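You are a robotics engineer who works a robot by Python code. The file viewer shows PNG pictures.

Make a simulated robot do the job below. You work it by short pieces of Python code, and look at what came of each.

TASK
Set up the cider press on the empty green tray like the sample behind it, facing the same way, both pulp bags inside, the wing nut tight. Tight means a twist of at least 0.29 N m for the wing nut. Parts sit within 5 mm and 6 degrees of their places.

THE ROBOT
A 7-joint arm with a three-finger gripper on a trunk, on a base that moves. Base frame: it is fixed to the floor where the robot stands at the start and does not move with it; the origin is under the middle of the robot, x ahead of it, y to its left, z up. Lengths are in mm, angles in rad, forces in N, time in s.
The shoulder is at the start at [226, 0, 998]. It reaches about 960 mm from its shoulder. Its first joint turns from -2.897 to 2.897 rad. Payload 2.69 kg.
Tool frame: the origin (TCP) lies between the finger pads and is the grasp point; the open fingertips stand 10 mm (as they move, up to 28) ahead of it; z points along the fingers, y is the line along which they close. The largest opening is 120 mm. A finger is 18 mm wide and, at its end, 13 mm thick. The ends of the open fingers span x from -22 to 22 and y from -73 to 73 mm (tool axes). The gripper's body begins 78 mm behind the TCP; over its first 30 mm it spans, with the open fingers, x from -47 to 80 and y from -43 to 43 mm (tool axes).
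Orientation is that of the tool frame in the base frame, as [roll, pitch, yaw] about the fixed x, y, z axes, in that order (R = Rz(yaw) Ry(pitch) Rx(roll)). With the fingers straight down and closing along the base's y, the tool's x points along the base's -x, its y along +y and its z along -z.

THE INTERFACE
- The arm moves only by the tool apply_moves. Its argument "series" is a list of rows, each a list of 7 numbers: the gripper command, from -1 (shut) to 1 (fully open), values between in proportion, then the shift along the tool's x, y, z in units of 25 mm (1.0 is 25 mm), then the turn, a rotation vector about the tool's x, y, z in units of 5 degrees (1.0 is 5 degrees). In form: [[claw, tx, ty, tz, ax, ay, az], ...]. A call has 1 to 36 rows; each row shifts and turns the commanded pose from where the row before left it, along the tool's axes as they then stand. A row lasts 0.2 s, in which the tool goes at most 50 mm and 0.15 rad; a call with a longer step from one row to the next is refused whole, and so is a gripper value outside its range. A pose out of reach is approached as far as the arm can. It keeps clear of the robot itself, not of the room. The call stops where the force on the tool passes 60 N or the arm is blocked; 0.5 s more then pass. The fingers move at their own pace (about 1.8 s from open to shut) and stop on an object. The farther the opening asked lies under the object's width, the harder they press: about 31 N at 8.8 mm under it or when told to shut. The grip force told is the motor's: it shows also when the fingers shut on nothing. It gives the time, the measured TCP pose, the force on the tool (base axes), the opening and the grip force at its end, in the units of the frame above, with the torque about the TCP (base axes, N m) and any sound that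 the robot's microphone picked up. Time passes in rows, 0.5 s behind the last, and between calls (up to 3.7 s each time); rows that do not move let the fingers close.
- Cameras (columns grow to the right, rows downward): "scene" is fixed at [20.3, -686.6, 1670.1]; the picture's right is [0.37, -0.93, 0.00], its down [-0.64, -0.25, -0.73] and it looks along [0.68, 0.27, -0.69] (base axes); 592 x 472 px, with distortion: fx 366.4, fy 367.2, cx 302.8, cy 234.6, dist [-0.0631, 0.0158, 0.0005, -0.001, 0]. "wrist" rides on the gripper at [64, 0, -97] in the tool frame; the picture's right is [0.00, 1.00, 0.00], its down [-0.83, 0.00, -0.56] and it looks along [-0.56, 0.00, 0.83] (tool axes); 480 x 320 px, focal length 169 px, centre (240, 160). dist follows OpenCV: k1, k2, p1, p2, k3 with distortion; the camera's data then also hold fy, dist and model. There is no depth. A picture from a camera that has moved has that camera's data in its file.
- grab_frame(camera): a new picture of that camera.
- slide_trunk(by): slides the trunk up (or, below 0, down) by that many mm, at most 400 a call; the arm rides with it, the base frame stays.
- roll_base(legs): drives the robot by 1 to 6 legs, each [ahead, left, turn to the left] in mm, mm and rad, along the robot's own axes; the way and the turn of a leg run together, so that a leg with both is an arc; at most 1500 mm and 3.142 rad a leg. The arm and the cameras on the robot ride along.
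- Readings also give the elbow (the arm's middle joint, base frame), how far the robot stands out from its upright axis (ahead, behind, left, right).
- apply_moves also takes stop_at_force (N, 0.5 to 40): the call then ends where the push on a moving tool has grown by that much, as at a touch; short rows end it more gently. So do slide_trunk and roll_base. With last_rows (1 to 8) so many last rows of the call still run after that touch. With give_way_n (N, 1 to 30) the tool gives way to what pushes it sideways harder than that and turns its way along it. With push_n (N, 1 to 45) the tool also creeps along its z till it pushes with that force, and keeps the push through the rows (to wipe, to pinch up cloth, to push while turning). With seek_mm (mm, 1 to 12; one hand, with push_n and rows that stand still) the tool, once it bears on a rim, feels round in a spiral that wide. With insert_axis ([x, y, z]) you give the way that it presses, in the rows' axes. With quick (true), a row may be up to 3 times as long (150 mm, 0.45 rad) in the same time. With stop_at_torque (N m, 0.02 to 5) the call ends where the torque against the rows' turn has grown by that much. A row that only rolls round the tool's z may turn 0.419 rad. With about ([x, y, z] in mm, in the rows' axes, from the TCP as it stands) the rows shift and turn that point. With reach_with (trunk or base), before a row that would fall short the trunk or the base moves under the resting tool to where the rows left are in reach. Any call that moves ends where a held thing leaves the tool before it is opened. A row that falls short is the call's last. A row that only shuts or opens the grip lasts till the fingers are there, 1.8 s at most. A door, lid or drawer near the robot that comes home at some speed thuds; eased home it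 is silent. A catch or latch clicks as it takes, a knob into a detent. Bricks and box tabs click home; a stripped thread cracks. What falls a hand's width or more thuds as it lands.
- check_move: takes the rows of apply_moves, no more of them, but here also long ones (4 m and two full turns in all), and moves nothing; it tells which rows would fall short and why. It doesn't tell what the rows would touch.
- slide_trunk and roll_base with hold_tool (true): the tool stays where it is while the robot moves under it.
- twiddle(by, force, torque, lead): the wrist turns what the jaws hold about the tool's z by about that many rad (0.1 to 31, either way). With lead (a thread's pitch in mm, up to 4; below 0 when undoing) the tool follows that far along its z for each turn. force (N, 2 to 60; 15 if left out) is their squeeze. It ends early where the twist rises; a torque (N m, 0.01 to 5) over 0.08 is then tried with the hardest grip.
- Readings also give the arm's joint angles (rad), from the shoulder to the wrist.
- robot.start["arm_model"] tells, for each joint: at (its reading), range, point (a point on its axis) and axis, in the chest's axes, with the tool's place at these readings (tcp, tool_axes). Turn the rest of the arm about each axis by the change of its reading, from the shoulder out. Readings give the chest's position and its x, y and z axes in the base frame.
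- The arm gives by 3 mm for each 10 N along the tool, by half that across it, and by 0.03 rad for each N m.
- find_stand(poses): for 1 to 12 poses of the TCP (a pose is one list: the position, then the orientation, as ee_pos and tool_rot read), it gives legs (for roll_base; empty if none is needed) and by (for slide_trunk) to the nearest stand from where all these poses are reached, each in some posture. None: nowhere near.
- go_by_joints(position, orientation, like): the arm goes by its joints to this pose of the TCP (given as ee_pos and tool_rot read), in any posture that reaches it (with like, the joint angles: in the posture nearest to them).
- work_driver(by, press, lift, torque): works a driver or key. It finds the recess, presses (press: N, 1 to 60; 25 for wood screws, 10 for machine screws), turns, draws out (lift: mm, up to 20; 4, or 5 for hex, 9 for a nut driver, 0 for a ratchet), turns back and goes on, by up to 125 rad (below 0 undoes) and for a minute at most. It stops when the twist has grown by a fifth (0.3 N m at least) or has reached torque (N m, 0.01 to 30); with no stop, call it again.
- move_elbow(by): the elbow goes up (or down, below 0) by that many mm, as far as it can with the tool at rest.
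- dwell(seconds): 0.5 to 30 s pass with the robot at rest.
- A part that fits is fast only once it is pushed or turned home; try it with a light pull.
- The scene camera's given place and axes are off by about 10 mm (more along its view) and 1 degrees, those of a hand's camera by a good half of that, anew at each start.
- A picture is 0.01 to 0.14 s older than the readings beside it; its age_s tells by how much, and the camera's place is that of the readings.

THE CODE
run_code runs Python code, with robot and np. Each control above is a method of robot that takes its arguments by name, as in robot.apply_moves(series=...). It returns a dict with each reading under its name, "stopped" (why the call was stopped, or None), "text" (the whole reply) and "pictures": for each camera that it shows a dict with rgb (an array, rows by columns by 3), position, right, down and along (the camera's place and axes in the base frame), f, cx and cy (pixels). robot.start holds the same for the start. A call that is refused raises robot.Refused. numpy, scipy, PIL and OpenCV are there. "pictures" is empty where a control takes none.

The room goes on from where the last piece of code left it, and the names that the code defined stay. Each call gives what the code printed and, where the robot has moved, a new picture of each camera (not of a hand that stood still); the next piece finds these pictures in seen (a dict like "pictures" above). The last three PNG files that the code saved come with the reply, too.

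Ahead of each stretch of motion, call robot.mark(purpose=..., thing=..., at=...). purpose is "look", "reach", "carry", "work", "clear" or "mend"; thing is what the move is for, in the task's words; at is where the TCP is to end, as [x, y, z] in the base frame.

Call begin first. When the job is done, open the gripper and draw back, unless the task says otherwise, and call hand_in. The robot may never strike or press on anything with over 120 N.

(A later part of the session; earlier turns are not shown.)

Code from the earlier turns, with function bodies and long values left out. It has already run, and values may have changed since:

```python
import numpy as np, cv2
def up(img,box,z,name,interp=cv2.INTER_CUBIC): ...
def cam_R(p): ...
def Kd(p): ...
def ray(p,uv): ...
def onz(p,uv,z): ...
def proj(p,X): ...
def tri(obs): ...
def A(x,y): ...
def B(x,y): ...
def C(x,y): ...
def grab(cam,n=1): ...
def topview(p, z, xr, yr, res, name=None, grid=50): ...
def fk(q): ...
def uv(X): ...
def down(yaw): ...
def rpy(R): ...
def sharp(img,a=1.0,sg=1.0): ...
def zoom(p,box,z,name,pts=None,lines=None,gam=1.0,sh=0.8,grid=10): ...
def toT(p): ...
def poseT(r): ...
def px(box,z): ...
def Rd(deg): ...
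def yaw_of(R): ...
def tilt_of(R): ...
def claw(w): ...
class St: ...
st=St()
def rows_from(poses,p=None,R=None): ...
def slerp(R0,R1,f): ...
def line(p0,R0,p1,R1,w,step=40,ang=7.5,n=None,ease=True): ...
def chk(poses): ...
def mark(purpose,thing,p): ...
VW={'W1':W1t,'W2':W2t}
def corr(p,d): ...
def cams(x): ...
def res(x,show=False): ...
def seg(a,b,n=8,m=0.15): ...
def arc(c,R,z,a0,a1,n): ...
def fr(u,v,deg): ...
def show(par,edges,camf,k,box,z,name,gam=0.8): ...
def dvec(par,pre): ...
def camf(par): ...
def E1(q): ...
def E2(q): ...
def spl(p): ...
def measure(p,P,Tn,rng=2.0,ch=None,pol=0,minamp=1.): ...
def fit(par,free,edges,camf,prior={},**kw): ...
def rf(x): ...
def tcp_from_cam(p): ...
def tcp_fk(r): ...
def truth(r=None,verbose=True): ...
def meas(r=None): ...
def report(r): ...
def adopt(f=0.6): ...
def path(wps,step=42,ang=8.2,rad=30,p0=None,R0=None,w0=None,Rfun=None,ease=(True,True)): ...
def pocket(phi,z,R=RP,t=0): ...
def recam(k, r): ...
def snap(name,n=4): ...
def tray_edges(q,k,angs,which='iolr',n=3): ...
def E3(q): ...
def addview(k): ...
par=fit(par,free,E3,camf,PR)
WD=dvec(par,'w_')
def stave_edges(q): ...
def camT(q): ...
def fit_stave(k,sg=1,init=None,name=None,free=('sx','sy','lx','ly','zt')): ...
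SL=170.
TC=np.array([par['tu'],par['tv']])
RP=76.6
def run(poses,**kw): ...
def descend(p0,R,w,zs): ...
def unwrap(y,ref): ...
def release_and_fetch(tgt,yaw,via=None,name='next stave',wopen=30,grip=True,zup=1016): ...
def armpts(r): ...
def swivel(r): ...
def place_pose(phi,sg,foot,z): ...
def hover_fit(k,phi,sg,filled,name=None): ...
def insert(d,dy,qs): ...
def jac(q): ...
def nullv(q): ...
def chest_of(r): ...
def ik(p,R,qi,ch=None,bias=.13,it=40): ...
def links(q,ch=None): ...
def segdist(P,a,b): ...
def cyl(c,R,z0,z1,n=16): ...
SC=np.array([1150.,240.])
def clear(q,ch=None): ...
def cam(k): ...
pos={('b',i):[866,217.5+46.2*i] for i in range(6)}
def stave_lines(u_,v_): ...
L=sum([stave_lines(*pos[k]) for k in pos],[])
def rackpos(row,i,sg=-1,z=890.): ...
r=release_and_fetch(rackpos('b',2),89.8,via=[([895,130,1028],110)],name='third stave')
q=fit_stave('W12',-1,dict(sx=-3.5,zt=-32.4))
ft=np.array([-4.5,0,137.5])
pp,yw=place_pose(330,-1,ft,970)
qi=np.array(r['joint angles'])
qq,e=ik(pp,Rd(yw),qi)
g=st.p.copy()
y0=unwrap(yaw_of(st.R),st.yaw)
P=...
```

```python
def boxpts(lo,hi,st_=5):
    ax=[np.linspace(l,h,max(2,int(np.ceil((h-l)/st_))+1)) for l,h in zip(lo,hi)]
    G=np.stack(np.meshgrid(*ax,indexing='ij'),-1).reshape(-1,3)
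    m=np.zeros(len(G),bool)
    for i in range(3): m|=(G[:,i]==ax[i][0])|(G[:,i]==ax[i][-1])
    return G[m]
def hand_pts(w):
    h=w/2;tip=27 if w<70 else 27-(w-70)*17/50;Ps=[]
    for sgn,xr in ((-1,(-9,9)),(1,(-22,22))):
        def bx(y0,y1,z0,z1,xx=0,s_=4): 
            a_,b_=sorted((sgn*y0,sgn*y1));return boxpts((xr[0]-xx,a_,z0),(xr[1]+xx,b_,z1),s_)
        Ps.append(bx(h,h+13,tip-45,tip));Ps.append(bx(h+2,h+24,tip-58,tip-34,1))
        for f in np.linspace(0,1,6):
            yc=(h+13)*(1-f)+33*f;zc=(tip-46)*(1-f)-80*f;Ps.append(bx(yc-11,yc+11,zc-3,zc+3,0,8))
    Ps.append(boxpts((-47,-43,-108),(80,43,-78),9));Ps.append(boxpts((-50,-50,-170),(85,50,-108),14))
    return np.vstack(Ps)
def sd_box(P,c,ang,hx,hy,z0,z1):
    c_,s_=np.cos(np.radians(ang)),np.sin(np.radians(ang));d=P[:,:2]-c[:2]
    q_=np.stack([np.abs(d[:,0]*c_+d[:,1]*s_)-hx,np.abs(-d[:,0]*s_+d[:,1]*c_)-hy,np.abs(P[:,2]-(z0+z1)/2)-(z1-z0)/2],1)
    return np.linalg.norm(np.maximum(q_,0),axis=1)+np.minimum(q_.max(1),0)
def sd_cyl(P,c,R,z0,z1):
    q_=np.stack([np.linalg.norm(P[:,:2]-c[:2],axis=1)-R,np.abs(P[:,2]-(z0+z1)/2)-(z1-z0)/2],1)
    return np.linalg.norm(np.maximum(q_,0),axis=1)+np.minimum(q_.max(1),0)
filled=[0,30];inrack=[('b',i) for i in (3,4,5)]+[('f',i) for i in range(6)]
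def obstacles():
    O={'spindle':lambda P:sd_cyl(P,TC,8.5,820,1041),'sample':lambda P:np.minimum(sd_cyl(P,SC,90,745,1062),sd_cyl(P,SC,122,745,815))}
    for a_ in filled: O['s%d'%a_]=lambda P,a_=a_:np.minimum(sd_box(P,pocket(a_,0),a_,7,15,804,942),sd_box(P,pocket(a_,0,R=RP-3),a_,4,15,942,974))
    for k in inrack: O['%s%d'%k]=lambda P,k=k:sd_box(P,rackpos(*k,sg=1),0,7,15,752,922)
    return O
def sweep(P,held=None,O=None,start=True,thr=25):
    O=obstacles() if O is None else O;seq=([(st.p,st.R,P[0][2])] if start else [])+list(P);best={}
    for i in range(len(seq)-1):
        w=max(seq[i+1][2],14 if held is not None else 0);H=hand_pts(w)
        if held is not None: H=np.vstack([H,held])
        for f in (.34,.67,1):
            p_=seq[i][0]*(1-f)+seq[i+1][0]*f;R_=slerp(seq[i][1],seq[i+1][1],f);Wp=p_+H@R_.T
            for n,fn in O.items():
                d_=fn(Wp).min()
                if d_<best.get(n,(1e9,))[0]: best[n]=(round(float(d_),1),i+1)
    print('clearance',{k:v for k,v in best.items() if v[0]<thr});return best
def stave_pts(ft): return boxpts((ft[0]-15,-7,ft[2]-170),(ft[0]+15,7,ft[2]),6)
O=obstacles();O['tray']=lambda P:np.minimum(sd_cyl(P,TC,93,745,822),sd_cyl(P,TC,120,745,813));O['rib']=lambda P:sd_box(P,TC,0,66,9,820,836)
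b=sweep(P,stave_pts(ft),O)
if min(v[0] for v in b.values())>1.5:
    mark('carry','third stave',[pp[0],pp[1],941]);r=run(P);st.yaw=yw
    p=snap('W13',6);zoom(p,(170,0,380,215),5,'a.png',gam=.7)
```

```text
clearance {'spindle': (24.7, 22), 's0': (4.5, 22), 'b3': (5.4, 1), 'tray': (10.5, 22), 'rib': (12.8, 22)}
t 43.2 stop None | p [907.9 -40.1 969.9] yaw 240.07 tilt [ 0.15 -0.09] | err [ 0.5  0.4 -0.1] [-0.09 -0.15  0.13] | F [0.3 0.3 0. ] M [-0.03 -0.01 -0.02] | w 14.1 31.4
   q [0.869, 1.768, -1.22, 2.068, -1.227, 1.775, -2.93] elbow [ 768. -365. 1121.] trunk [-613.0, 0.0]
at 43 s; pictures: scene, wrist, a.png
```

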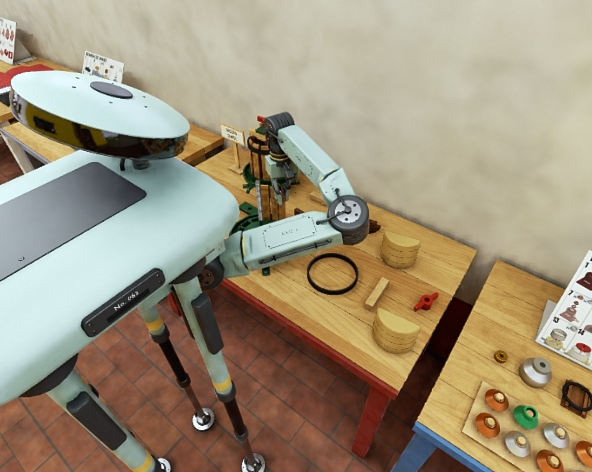

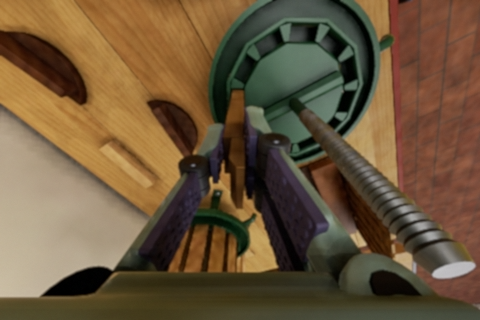

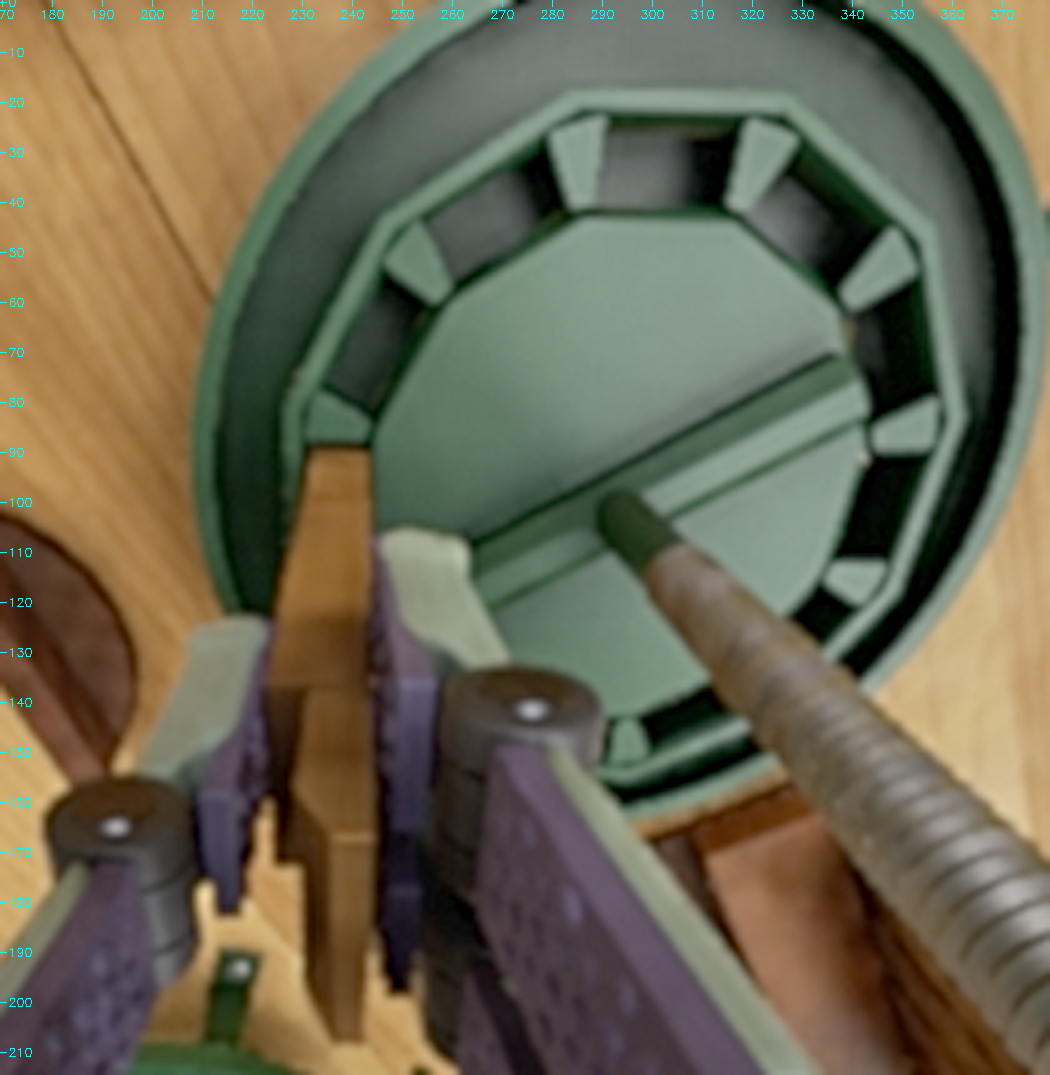

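```python
def stave_edges(q):
    k=q['k'];sg=q['sg']
    def F(a,b,c_):
        z=q['zt']+c_; return np.array([q['sx']+a+np.radians(q['lx'])*z,q['sy']+sg*b+np.radians(q['ly'])*z,z-np.radians(q['lx'])*a])
    L=q['L'];h=q['th'];w=q['hw']
    E=[(k,'bot',seg(F(w,-h,L),F(w,h,L),4,.25),dict(ch=[1,-.3,0])),
       (k,'in',seg(F(w,-h,L-8),F(w,-h,85),8,0),dict(ch=[1,-.6,0])),(k,'out',seg(F(w,h,L-8),F(w,h,85),8,0),dict(ch=[1,-.6,0])),
       (k,'topn',seg(F(w,-h,0),F(w,-h+3.6,0),3,.3),{}),(k,'topf',seg(F(-w,-h,0),F(-w,-h+3.6,0),3,.3),{}),
       (k,'sh',seg(F(w,2,q['sh']),F(w,h,q['sh']),3,.3),{}),
       (k,'ini',seg(F(w,-h,3),F(w,-h,25),4,0),dict(ch=[1,0,-1]))]
    return E
def fit_stave(k,sg=1,init=None,name=None,free=('sx','sy','lx','ly','zt')):
    q=dict(k=k,sg=sg,sx=0.,sy=0.,lx=0.,ly=0.,zt=-33.5,L=SL,th=6.85,hw=15.,sh=32.3)
    q.update(GRIP0)
    if init: q.update(init)
    q=fit(q,list(free),stave_edges,camT,{'lx':(0,1.),'ly':(0,.7),'sy':(0,.4),'zt':(q['zt'],.8)},rngs=(3,2,1.5))
    if name: show(q,stave_edges,camT,k,(200,70,270,215),7,name,gam=.7)
    z=q['zt']+q['L'];q['foot']=np.array([q['sx']+np.radians(q['lx'])*z,q['sy']+np.radians(q['ly'])*z,z]);return q
GRIP0=dict(sx=-4.5,zt=-32.3)
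d,dy,q=hover_fit('W13',330,-1,filled,'a.png')
```

```text
du=0.69(0.40)  dv=-0.86(0.23)  dz=-1.49(0.42)  ra=-0.04(0.08)  rb=-0.11(0.15)  rc=-0.12(0.06)
edges 27 off: ['W13/270i:0.37', 'W13/240i:0.58', 'W13/240l:0.35', 'W13/210i:0.67', 'W13/210o:-0.31', 'W13/180o:-0.32']
sx=-4.40(0.24)  sy=0.11(0.06)  lx=-0.03(0.10)  ly=1.06(0.07)  zt=-32.73(0.29)
edges 7 off: ['W13/sh:0.34']
foot in tool [ -4.48   2.65 137.27] | need radial 0.70 tang -0.22 dz -9.8 dyaw -0.01
at 43 s; pictures: a.png
```

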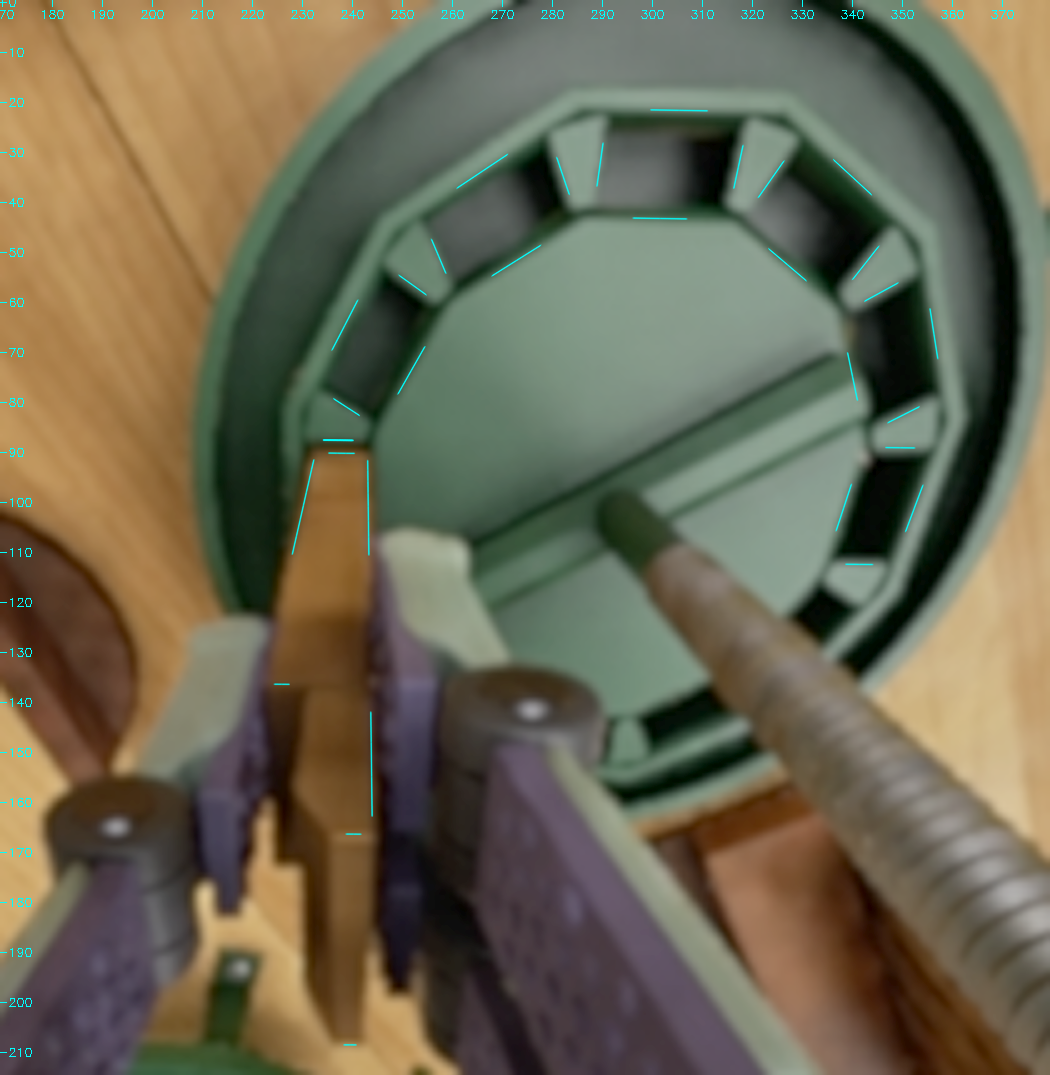

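```python
fz=insert(d,dy,q)
if abs(fz-803.8)<2:
    filled.append(330);inrack.remove(('b',3))
    r=release_and_fetch(rackpos('b',3,z=892),89.8,via=[([925,60,1030],185),([890,220,1020],115)],name='fourth stave',wopen=28)
    print(clear(np.array(r['joint angles'])))
    p=snap('W14',2)
```

```text
t 45.4 stop stopped in row 8: the force on the tool changed by as much as was asked; the commanded pose now lies on the row's line, as far along as the tool got | p [908.7 -40.7 943.4] yaw 239.95 tilt [0.17 0.  ] | err [0.7 0.4 5.2] [ 0.   -0.17  0.03] | F [ 0.3 -0.6 -0.3] M [-0.02  0.    0.  ] | w 14.1 30.5
   q [0.878, 1.74, -1.272, 2.1, -1.274, 1.735, -2.927] elbow [ 765. -366. 1110.] trunk [-616.0, -2.0]
   >> stopped in row 8: the force on the tool changed by as much as was asked; the commanded pose now lies on the row's line, as far along as the tool got
foot z 806.1 (seated about 803.8)
at 45 s; pictures: scene, wrist
```

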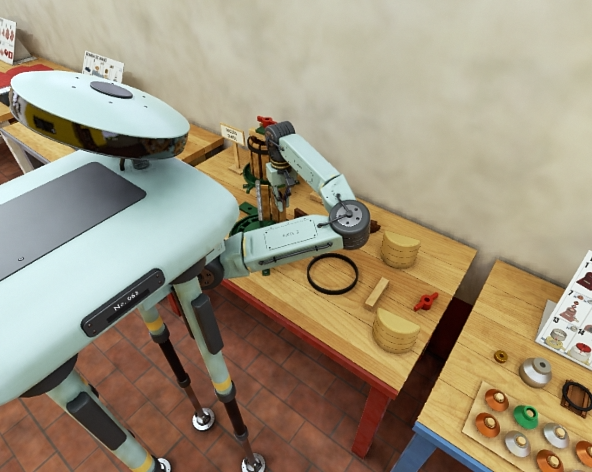

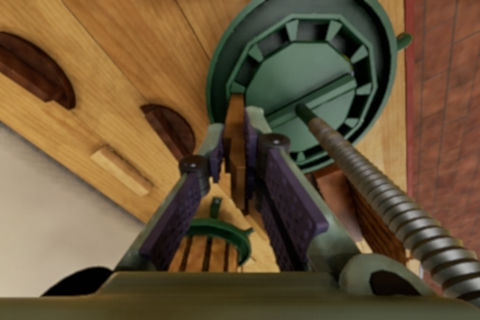

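```python
filled.append(330);inrack.remove(('b',3))
r=release_and_fetch(rackpos('b',3,z=892),89.8,via=[([925,60,1030],185),([890,220,1020],115)],name='fourth stave',wopen=28)
print(clear(np.array(r['joint angles'])))
p=snap('W14',2);zoom(p,(140,100,340,280),5,'a.png',gam=.7)
up(grab('scene',2)['rgb'],(200,110,340,290),6,'b.png')
```

```text
26 rows
t 53.0 stop None | p [857.7 357.  895.3] yaw 89.90 tilt [-0.09  0.16] | err [-1.3 -1.8  3.3] [0.16 0.09 0.1 ] | F [ 0.7 -0.7  5.2] M [-0.05 -0.    0.  ] | w 14.1 31.6
   q [-0.229, 1.859, -1.663, 1.443, -1.271, 1.517, 0.07] elbow [ 850.   -3. 1136.] trunk [-616.0, -2.0]
(array([ 849.,   -5., 1134.]), {'spindle': 15, 'basket': 73, 'sample': 176, 'rack': 152})
at 53 s; pictures: scene, wrist, a.png, b.png
```

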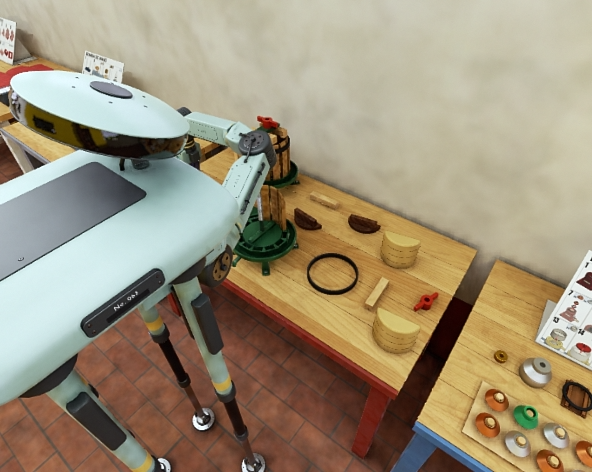

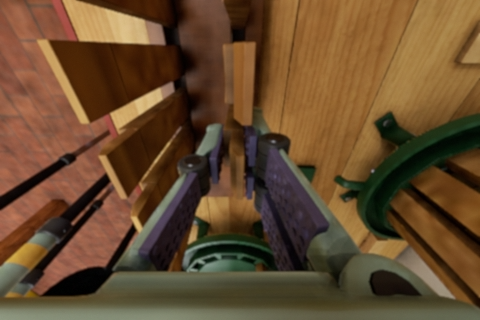

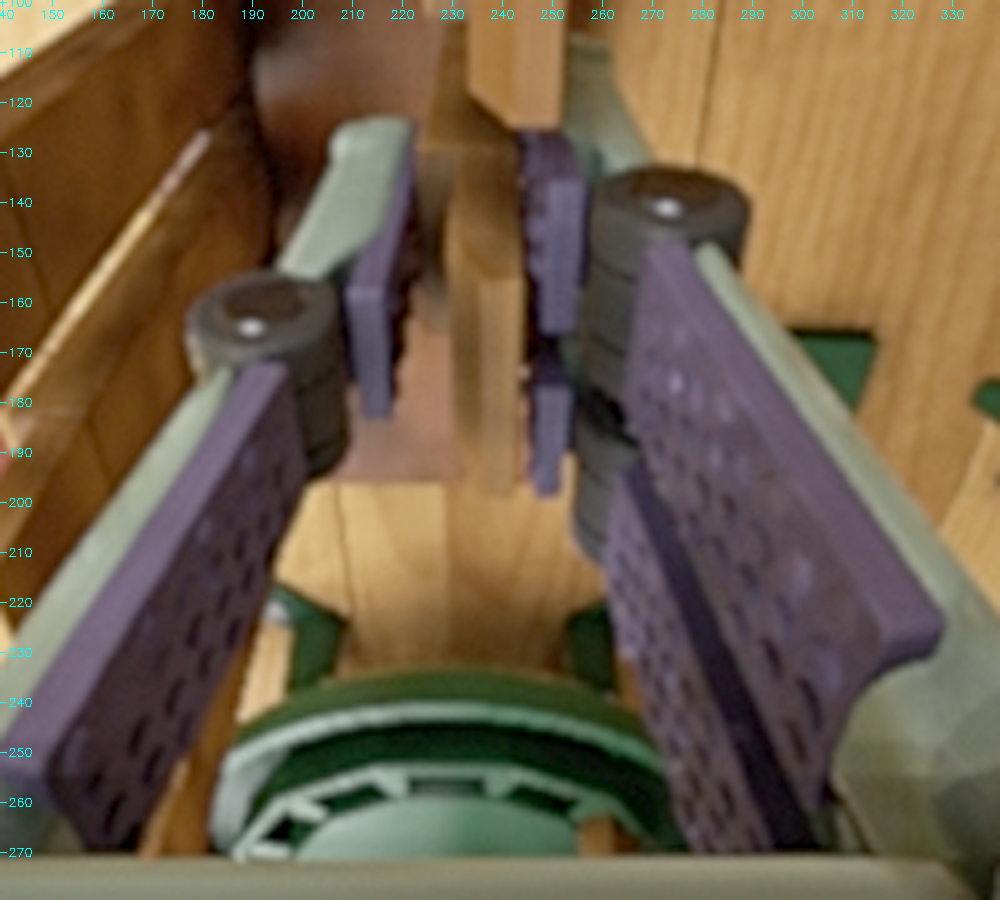

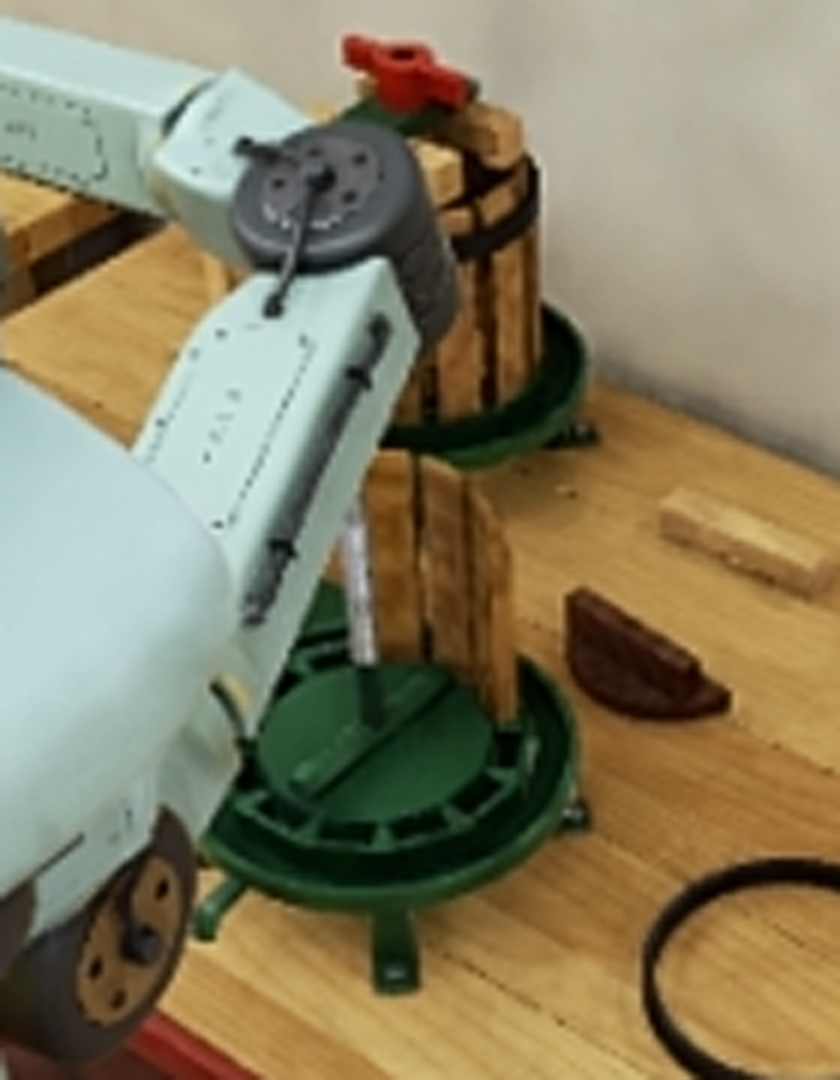

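```python
def fit_top(k,sg,sx,zt):
    q=dict(k=k,sg=sg,sx=sx,sy=0.,lx=0.,ly=0.,zt=zt,L=SL,th=6.85,hw=15.,sh=32.3)
    q=fit(q,['sx','zt'],lambda q:[e for e in stave_edges(q) if e[1] in('topn','topf','sh')],camT,{'zt':(zt,.8),'sx':(sx,1.5)},rngs=(3,2,1.5))
    GRIP0.update(sx=q['sx'],zt=q['zt']);return np.array([q['sx'],2.0 if sg<0 else 0,q['zt']+SL])
def Ofull():
    O=obstacles();O['tray']=lambda P:np.minimum(sd_cyl(P,TC,93,745,822),sd_cyl(P,TC,120,745,813));O['rib']=lambda P:sd_box(P,TC,0,66,9,820,836);return O
def carry(phi,sg,ft,vias,name,rad,key,lift=(3,-12)):
    zh=ft[2]+832.5;zc=ft[2]+851
    pp,yw=place_pose(phi,sg,ft,zh);g=st.p.copy();y0=unwrap(yaw_of(st.R),st.yaw);yw=unwrap(yw,vias[-1][1] if vias[-1][1] is not None and abs(vias[-1][1])>1 and False else y0+((phi-180+180)%360-180 if sg<0 else phi-180))
    wps=[(g,y0,0),([g[0]+lift[0],g[1]+lift[1],zc],y0,0)]+[([v[0][0],v[0][1],zc],y0+(yw-y0)*v[1],0) for v in vias]+[(pp,yw,0)]
    P=path(wps,rad=rad);print(len(P),'rows, yaw',round(y0,1),'->',round(yw,1))
    b=sweep(P,stave_pts(ft),Ofull());o=robot.check_move(series=rows_from(P))
    if min(v[0] for v in b.values())<1.2 or 'every row is in reach' not in o['text']: print('NOT RUN',o['text']);return None
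    mark('carry',name,[pp[0],pp[1],ft[2]+804]);r=run(P);st.yaw=yw
    snap(key,5);return hover_fit(key,phi,sg,filled,'a.png')
ft=fit_top('W14',-1,357*0+355.3-st.mp[1],st.mp[2]-922.3);print(ft)
st.p=st.p+[-.6,-1,1]
res_=carry(300,-1,ft,[([905,230],.2),(pocket(35,0,R=150),.55),(pocket(-20,0,R=145),.85),(pocket(300,0,R=110,t=-10),1)],'fourth stave',[35,40,50,40,12],'W15')
```

```text
sx=-2.01(0.30)  zt=-27.78(0.36)
edges 3 off: ['W14/topn:-1.04']
[ -2.01    2.    142.218]
19 rows, yaw 89.8 -> 209.9
clearance {'s330': (1.8, 19), 'b4': (6.6, 1), 'tray': (10.5, 19)}
t 57.2 stop None | p [881.7 -67.2 973.7] yaw 209.92 tilt [-0.16  0.15] | err [ 0.8  0.1 -1. ] [ 0.15  0.16 -0.02] | F [-0.3 -0.1 -0.7] M [-0.01 -0.01  0.03] | w 14.1 30.7
   q [0.984, 1.791, -1.189, 2.152, -1.169, 1.754, -2.426] elbow [ 737. -388. 1127.] trunk [-616.0, -2.0]
du=1.11(0.18)  dv=-0.57(0.33)  dz=-2.66(0.37)  ra=-0.10(0.13)  rb=-0.02(0.06)  rc=-0.14(0.05)
edges 27 off: ['W15/210i:0.67', 'W15/180i:0.67', 'W15/150o:-0.33']
sx=-1.22(0.24)  sy=-0.01(0.07)  lx=-0.33(0.09)  ly=1.02(0.08)  zt=-28.56(0.32)
edges 7 off: ['W15/sh:1.89']
foot in tool [ -2.04   2.51 141.44] | need radial -0.56 tang -1.19 dz -8.3 dyaw 0.16
at 57 s; pictures: scene, wrist, a.png
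```

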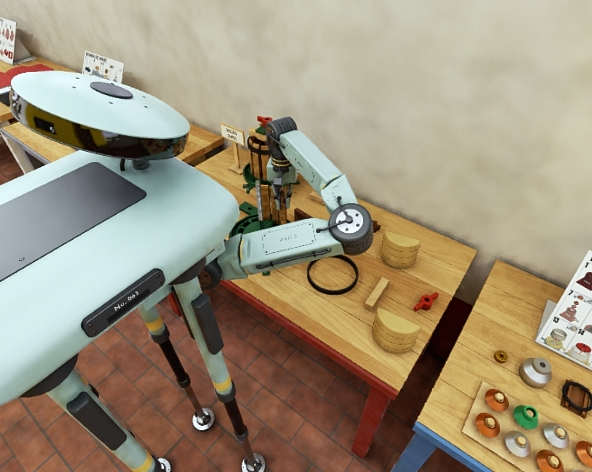

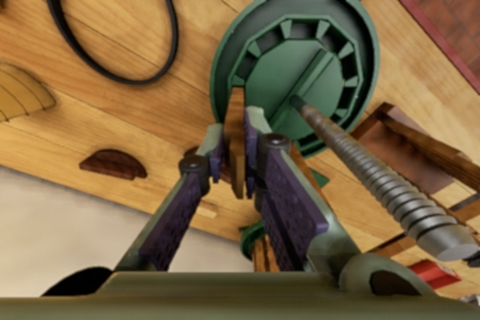

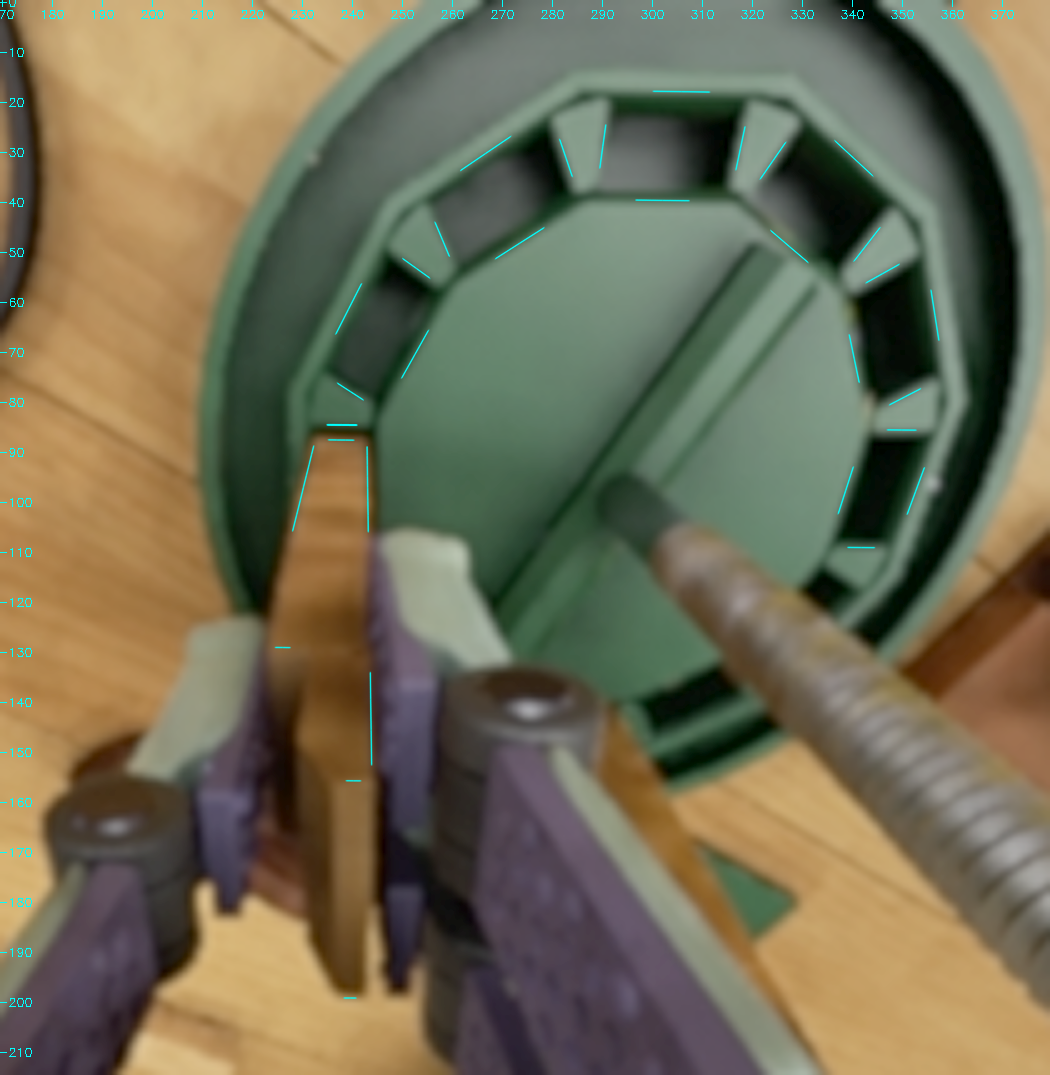

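```python
def release_and_fetch(tgt,yaw,via=None,name='next stave',wopen=28,grip=True,zup=1018):
    g=st.p.copy();y0=unwrap(yaw_of(st.R),st.yaw);tgt=np.array(tgt,float)
    up_=np.array([g[0],g[1],zup+14]);pre=np.array([tgt[0],tgt[1],978.])
    wps=[(g,y0,wopen),(up_,y0,wopen)]+[(np.array(v[0],float),v[1],wopen) for v in (via or [])]+[(pre,yaw,wopen),(tgt+[0,0,6],yaw,wopen)]
    P=[(g,st.R,wopen)]+path(wps,rad=[14]+[40]*len(via or [])+[18])+[(tgt,Rd(yaw),wopen)]
    b=sweep(P,None,Ofull(),thr=12)
    if grip: P+=[(tgt,Rd(yaw),0.)]
    o=robot.check_move(series=rows_from(P[:36]))
    if 'every row is in reach' not in o['text'] or min(v[0] for v in b.values())<0.5: print('NOT RUN',o['text']);return None
    mark('reach',name,tgt)
    print(len(P),'rows')
    r=run(P);st.yaw=yaw;print(clear(np.array(r['joint angles'])));return r
d,dy,q=res_
fz=insert(d,dy,q)
if abs(fz-804.5)<3:
    filled.append(300)
    r=release_and_fetch(rackpos('b',4,z=891)+[0,1,0],89.8,via=[([925,-10,1032],175),([915,100,1030],140),([875,300,1010],95)],name='fifth stave')
    inrack.remove(('b',4));p=snap('W16',3)
```

```text
t 59.4 stop stopped in row 8: the force on the tool changed by as much as was asked; the commanded pose now lies on the row's line, as far along as the tool got | p [880.8 -66.4 948.1] yaw 210.01 tilt [-0.07  0.01] | err [1.1 1.  3.7] [ 0.01  0.07 -0.08] | F [-0.5 -0.8 -0.1] M [-0.01 -0.01  0.01] | w 14.1 31.0
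   q [0.988, 1.758, -1.239, 2.189, -1.222, 1.724, -2.416] elbow [ 738. -392. 1114.] trunk [-615.0, -2.0]
   >> stopped in row 8: the force on the tool changed by as much as was asked; the commanded pose now lies on the row's line, as far along as the tool got
foot z 806.7 (seated about 803.8)
clearance {'s330': (4.4, 2), 's300': (5.9, 1), 'b4': (6.9, 22), 'b5': (8.4, 22)}
25 rows
t 66.0 stop None | p [857.5 405.1 893.2] yaw 90.17 tilt [-0.18  0.04] | err [-1.5 -0.7  2.2] [0.04 0.18 0.37] | F [ 0.4 -0.2  0.9] M [ 0.03 -0.03 -0.01] | w 14.1 30.7
   q [-0.377, 1.812, -1.662, 1.243, -1.309, 1.564, 0.023] elbow [ 836.   43. 1120.] trunk [-615.0, -2.0]
(array([ 833.,   44., 1118.]), {'spindle': 9, 'basket': 63, 'sample': 176, 'rack': 150})
at 66 s; pictures: scene, wrist
```

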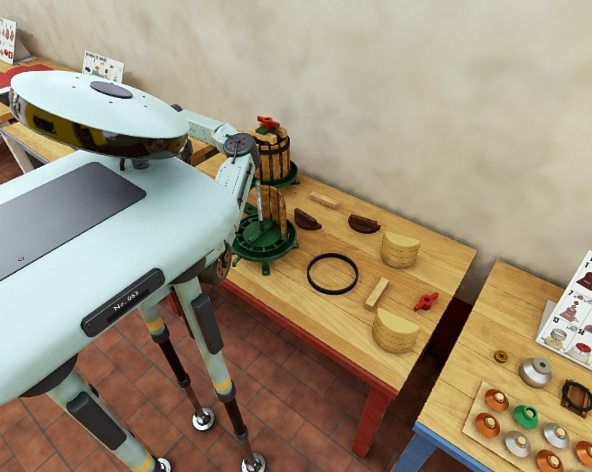

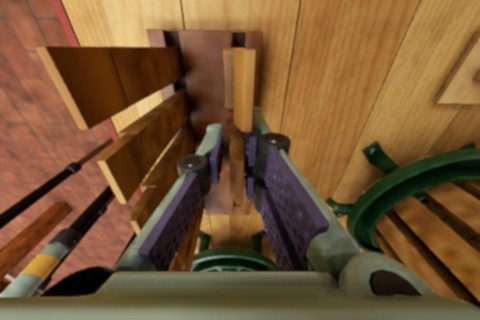

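```python
ft=fit_top('W16',-1,401.3-st.mp[1],st.mp[2]-922.8);print(ft)
adopt(.4)
res_=carry(270,-1,ft,[([850,165],.3),(pocket(150,0,R=92),.55),(pocket(215,0,R=92),.85),(pocket(270,0,R=79,t=-28),1)],'fifth stave',[35,50,40,30,12],'W17')
```

```text
sx=-3.92(0.22)  zt=-31.17(0.27)
edges 3 off: ['W16/topn:-0.32']
[ -3.925   2.    138.828]
18 rows, yaw 89.9 -> 179.9
clearance {'s300': (3.7, 18), 'b5': (4.9, 1), 'tray': (10.5, 18), 'rib': (15.0, 13)}
t 70.2 stop None | p [839.7 -77.1 971. ] yaw 180.10 tilt [ 0.18 -0.17] | err [ 0.  -0.3 -0.3] [-0.17 -0.18  0.16] | F [ 0.1  0.7 -0.8] M [-0.02  0.    0.02] | w 14.1 30.8
   q [1.082, 1.812, -1.147, 2.286, -1.112, 1.719, -1.864] elbow [ 710. -406. 1137.] trunk [-615.0, -2.0]
du=0.11(0.18)  dv=-0.98(0.48)  dz=-1.52(0.54)  ra=-0.23(0.19)  rb=0.00(0.06)  rc=-0.18(0.06)
edges 27 off: ['W17/180i:0.59', 'W17/120i:-0.44', 'W17/90i:-0.62', 'W17/90l:-0.40']
sx=-3.25(0.21)  sy=0.05(0.07)  lx=-0.18(0.08)  ly=1.26(0.07)  zt=-30.72(0.27)
edges 7 off: ['W17/sh:none']
foot in tool [ -3.68   3.12 139.28] | need radial -1.16 tang -0.32 dz -8.9 dyaw 0.02
at 70 s; pictures: scene, wrist, a.png
```

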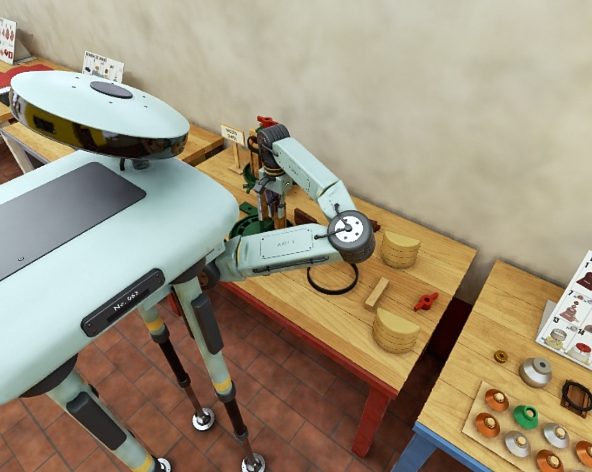

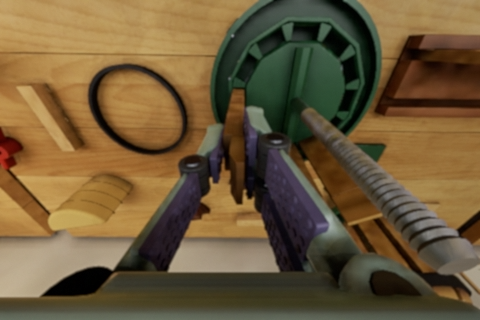

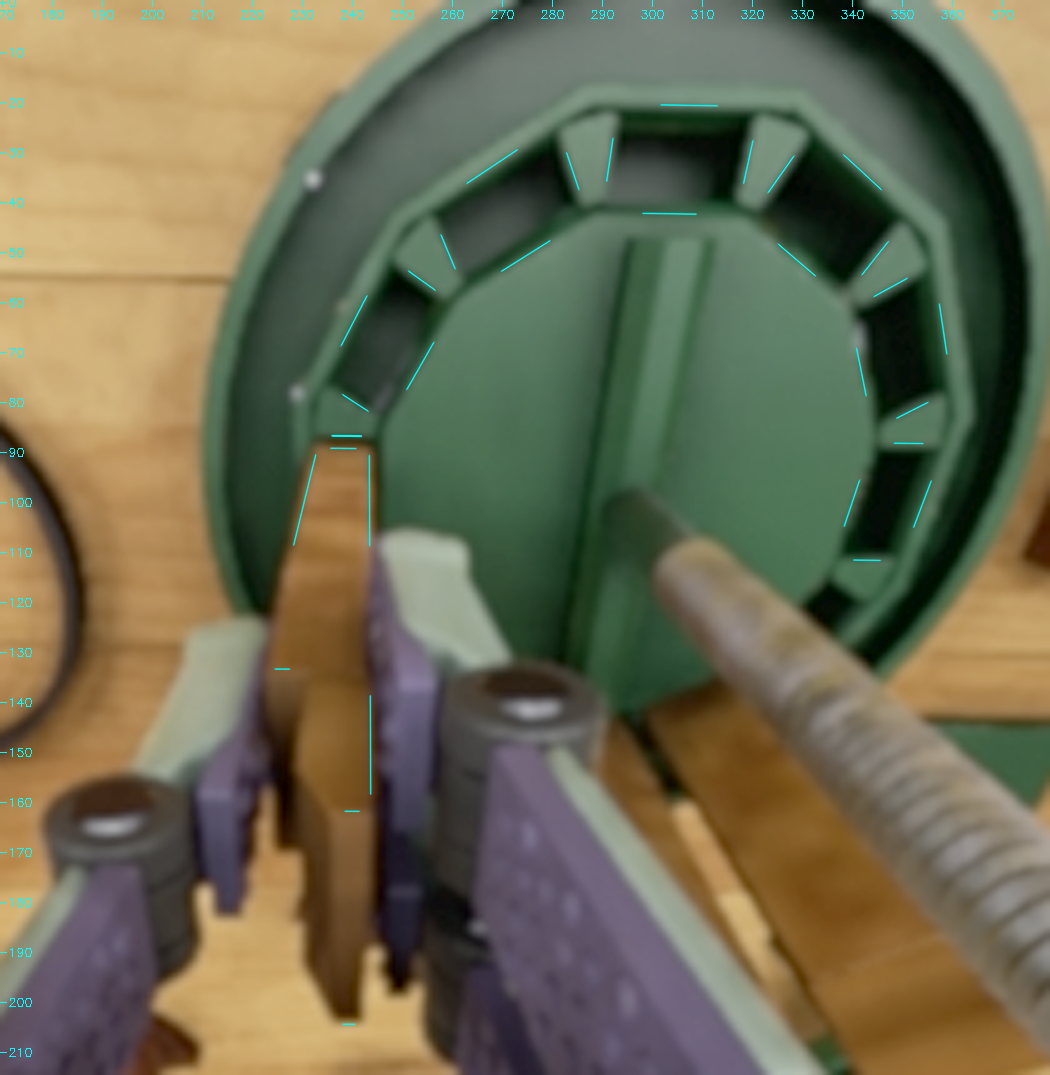

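```python
d,dy,q=res_
fz=insert(d,dy,q)
if abs(fz-805)<3:
    filled.append(270)
    r=release_and_fetch(rackpos('b',5,z=891)+[0,1,0],89.8,via=[([765,-25,1034],160),([790,140,1032],125),([852,390,1015],93)],name='sixth stave')
    if r: inrack.remove(('b',5));p=snap('W18',3)
```

```text
t 72.4 stop stopped in row 8: the force on the tool changed by as much as was asked; the commanded pose now lies on the row's line, as far along as the tool got | p [839.1 -75.5 945.6] yaw 179.96 tilt [ 0.14 -0.12] | err [-0.3  0.   5.1] [-0.12 -0.14  0.01] | F [-0.9 -0.2 -0.9] M [0.01 0.03 0.02] | w 14.1 30.4
   q [1.08, 1.78, -1.203, 2.321, -1.168, 1.686, -1.848] elbow [ 709. -409. 1127.] trunk [-616.0, -2.0]
   >> stopped in row 8: the force on the tool changed by as much as was asked; the commanded pose now lies on the row's line, as far along as the tool got
foot z 806.3 (seated about 803.8)
clearance {'s300': (6.1, 2), 's270': (6.2, 2), 'b5': (6.9, 20)}
23 rows
t 78.7 stop None | p [858.2 453.1 893.7] yaw 89.95 tilt [ 0.11 -0.03] | err [-0.8  1.3  2.7] [-0.03 -0.11  0.15] | F [-0.4 -0.  -0.3] M [ 0.04  0.01 -0.03] | w 14.1 30.8
   q [-0.546, 1.791, -1.691, 0.991, -1.323, 1.593, -0.054] elbow [ 804.   98. 1112.] trunk [-616.0, -2.0]
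(array([ 804.,   96., 1110.]), {'spindle': 47, 'basket': 55, 'sample': 189, 'rack': 138})
at 79 s; pictures: scene, wrist
```

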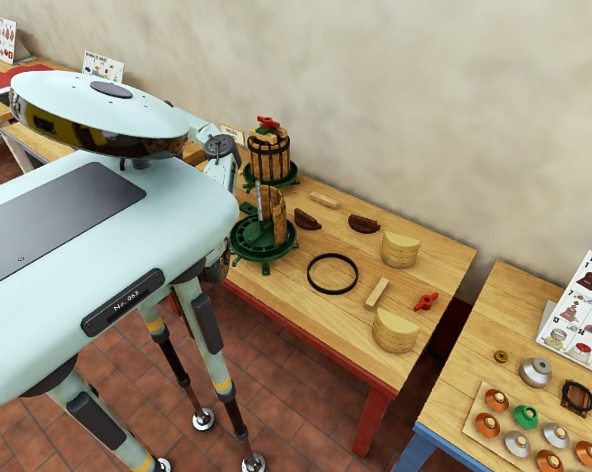

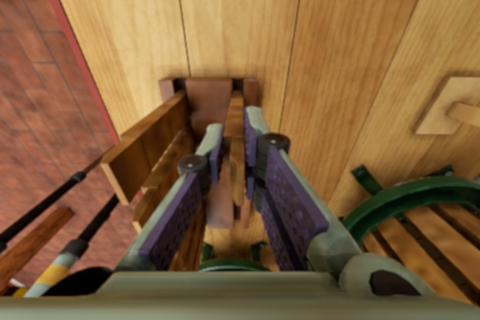

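```python
ft=fit_top('W18',-1,447.6-st.mp[1],st.mp[2]-923.3);ft[1]=2.6;print(ft)
adopt(.4)
res_=carry(240,-1,ft,[([850,165],.5),(pocket(150,0,R=92),.75),(pocket(195,0,R=90),.92),(pocket(240,0,R=79,t=-26),1)],'sixth stave',[35,50,40,25,12],'W19')
```

```text
sx=-5.44(0.34)  zt=-29.28(0.37)
edges 3 off: ['W18/topn:-0.87', 'W18/sh:0.33']
[ -5.435   2.6   140.722]
17 rows, yaw 89.9 -> 149.9
clearance {'s270': (5.3, 17), 'tray': (10.5, 17), 'rib': (15.0, 14)}
t 82.6 stop None | p [796.6 -66.  973.3] yaw 150.07 tilt [-0.27  0.2 ] | err [-2.8 -2.   0. ] [0.2  0.27 0.14] | F [ 0.4 -0.3 -0.7] M [ 0.   -0.01 -0.02] | w 14.1 30.7
   q [1.075, 1.778, -1.065, 2.389, -1.047, 1.744, -1.215] elbow [ 712. -411. 1130.] trunk [-616.0, -2.0]
du=-0.44(0.21)  dv=-1.48(0.18)  dz=-2.63(0.31)  ra=-0.02(0.06)  rb=0.03(0.07)  rc=-0.30(0.06)
edges 27 off: ['W19/150i:-0.53', 'W19/90i:-0.80', 'W19/240r:0.93', 'W19/240r:0.93', 'W19/240r:0.93']
sx=-5.92(0.20)  sy=-0.03(0.08)  lx=0.04(0.08)  ly=0.84(0.07)  zt=-28.95(0.26)
edges 7 off: []
foot in tool [ -5.82   2.04 141.05] | need radial -5.20 tang 1.52 dz -8.2 dyaw 0.17
at 83 s; pictures: scene, wrist, a.png
```

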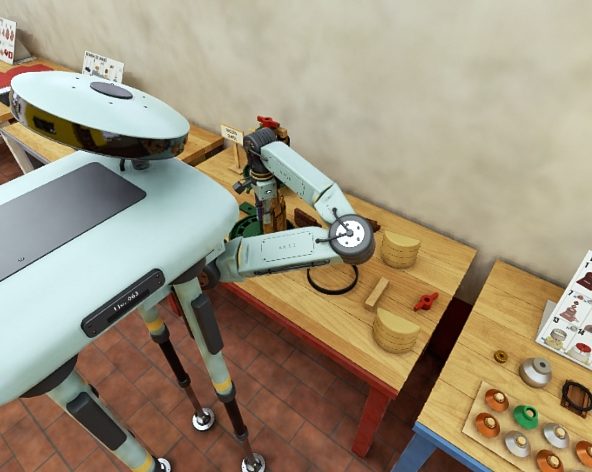

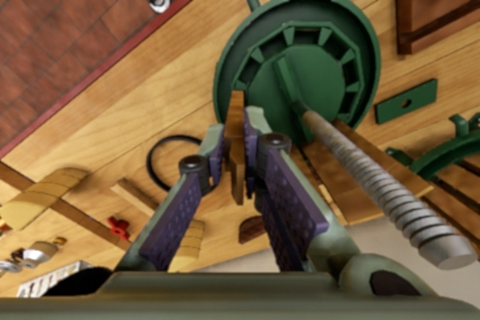

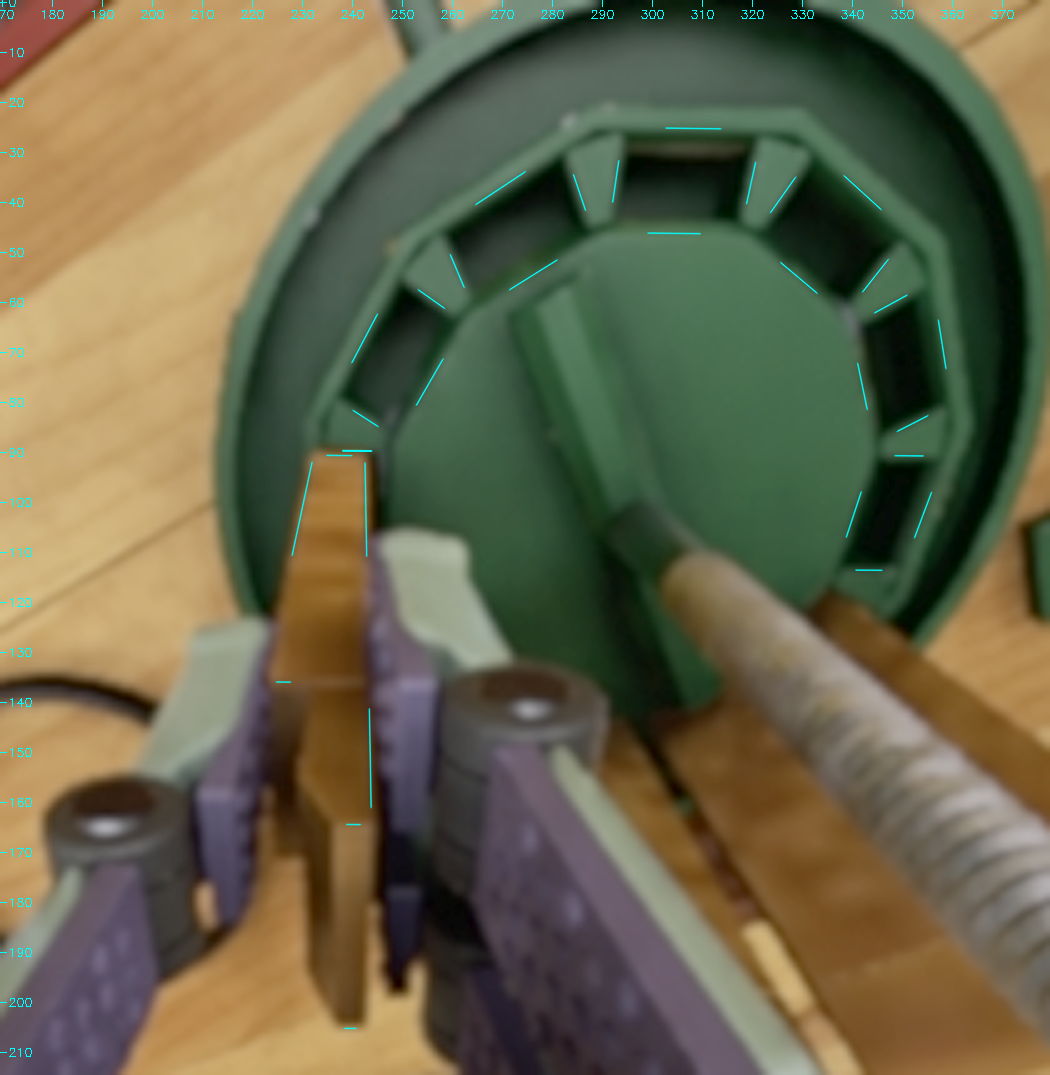

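```python
d,dy,q=res_
fz=insert(d,dy,q)
p=snap('W19b',2);zoom(p,(190,50,310,160),7,'a.png',gam=.7)
```

```text
t 85.0 stop stopped in row 8: the force on the tool changed by as much as was asked; the commanded pose now lies on the row's line, as far along as the tool got | p [801.5 -60.5 947. ] yaw 150.08 tilt [0.07 0.3 ] | err [-1.8 -0.3  4. ] [ 0.3  -0.07 -0.03] | F [-0.1 -0.  -0.4] M [-0.06  0.06  0.02] | w 14.1 31.0
   q [1.059, 1.752, -1.138, 2.416, -1.124, 1.705, -1.203] elbow [ 718. -404. 1118.] trunk [-615.0, -2.0]
   >> stopped in row 8: the force on the tool changed by as much as was asked; the commanded pose now lies on the row's line, as far along as the tool got
foot z 805.9 (seated about 803.8)
at 85 s; pictures: scene, wrist, a.png
```

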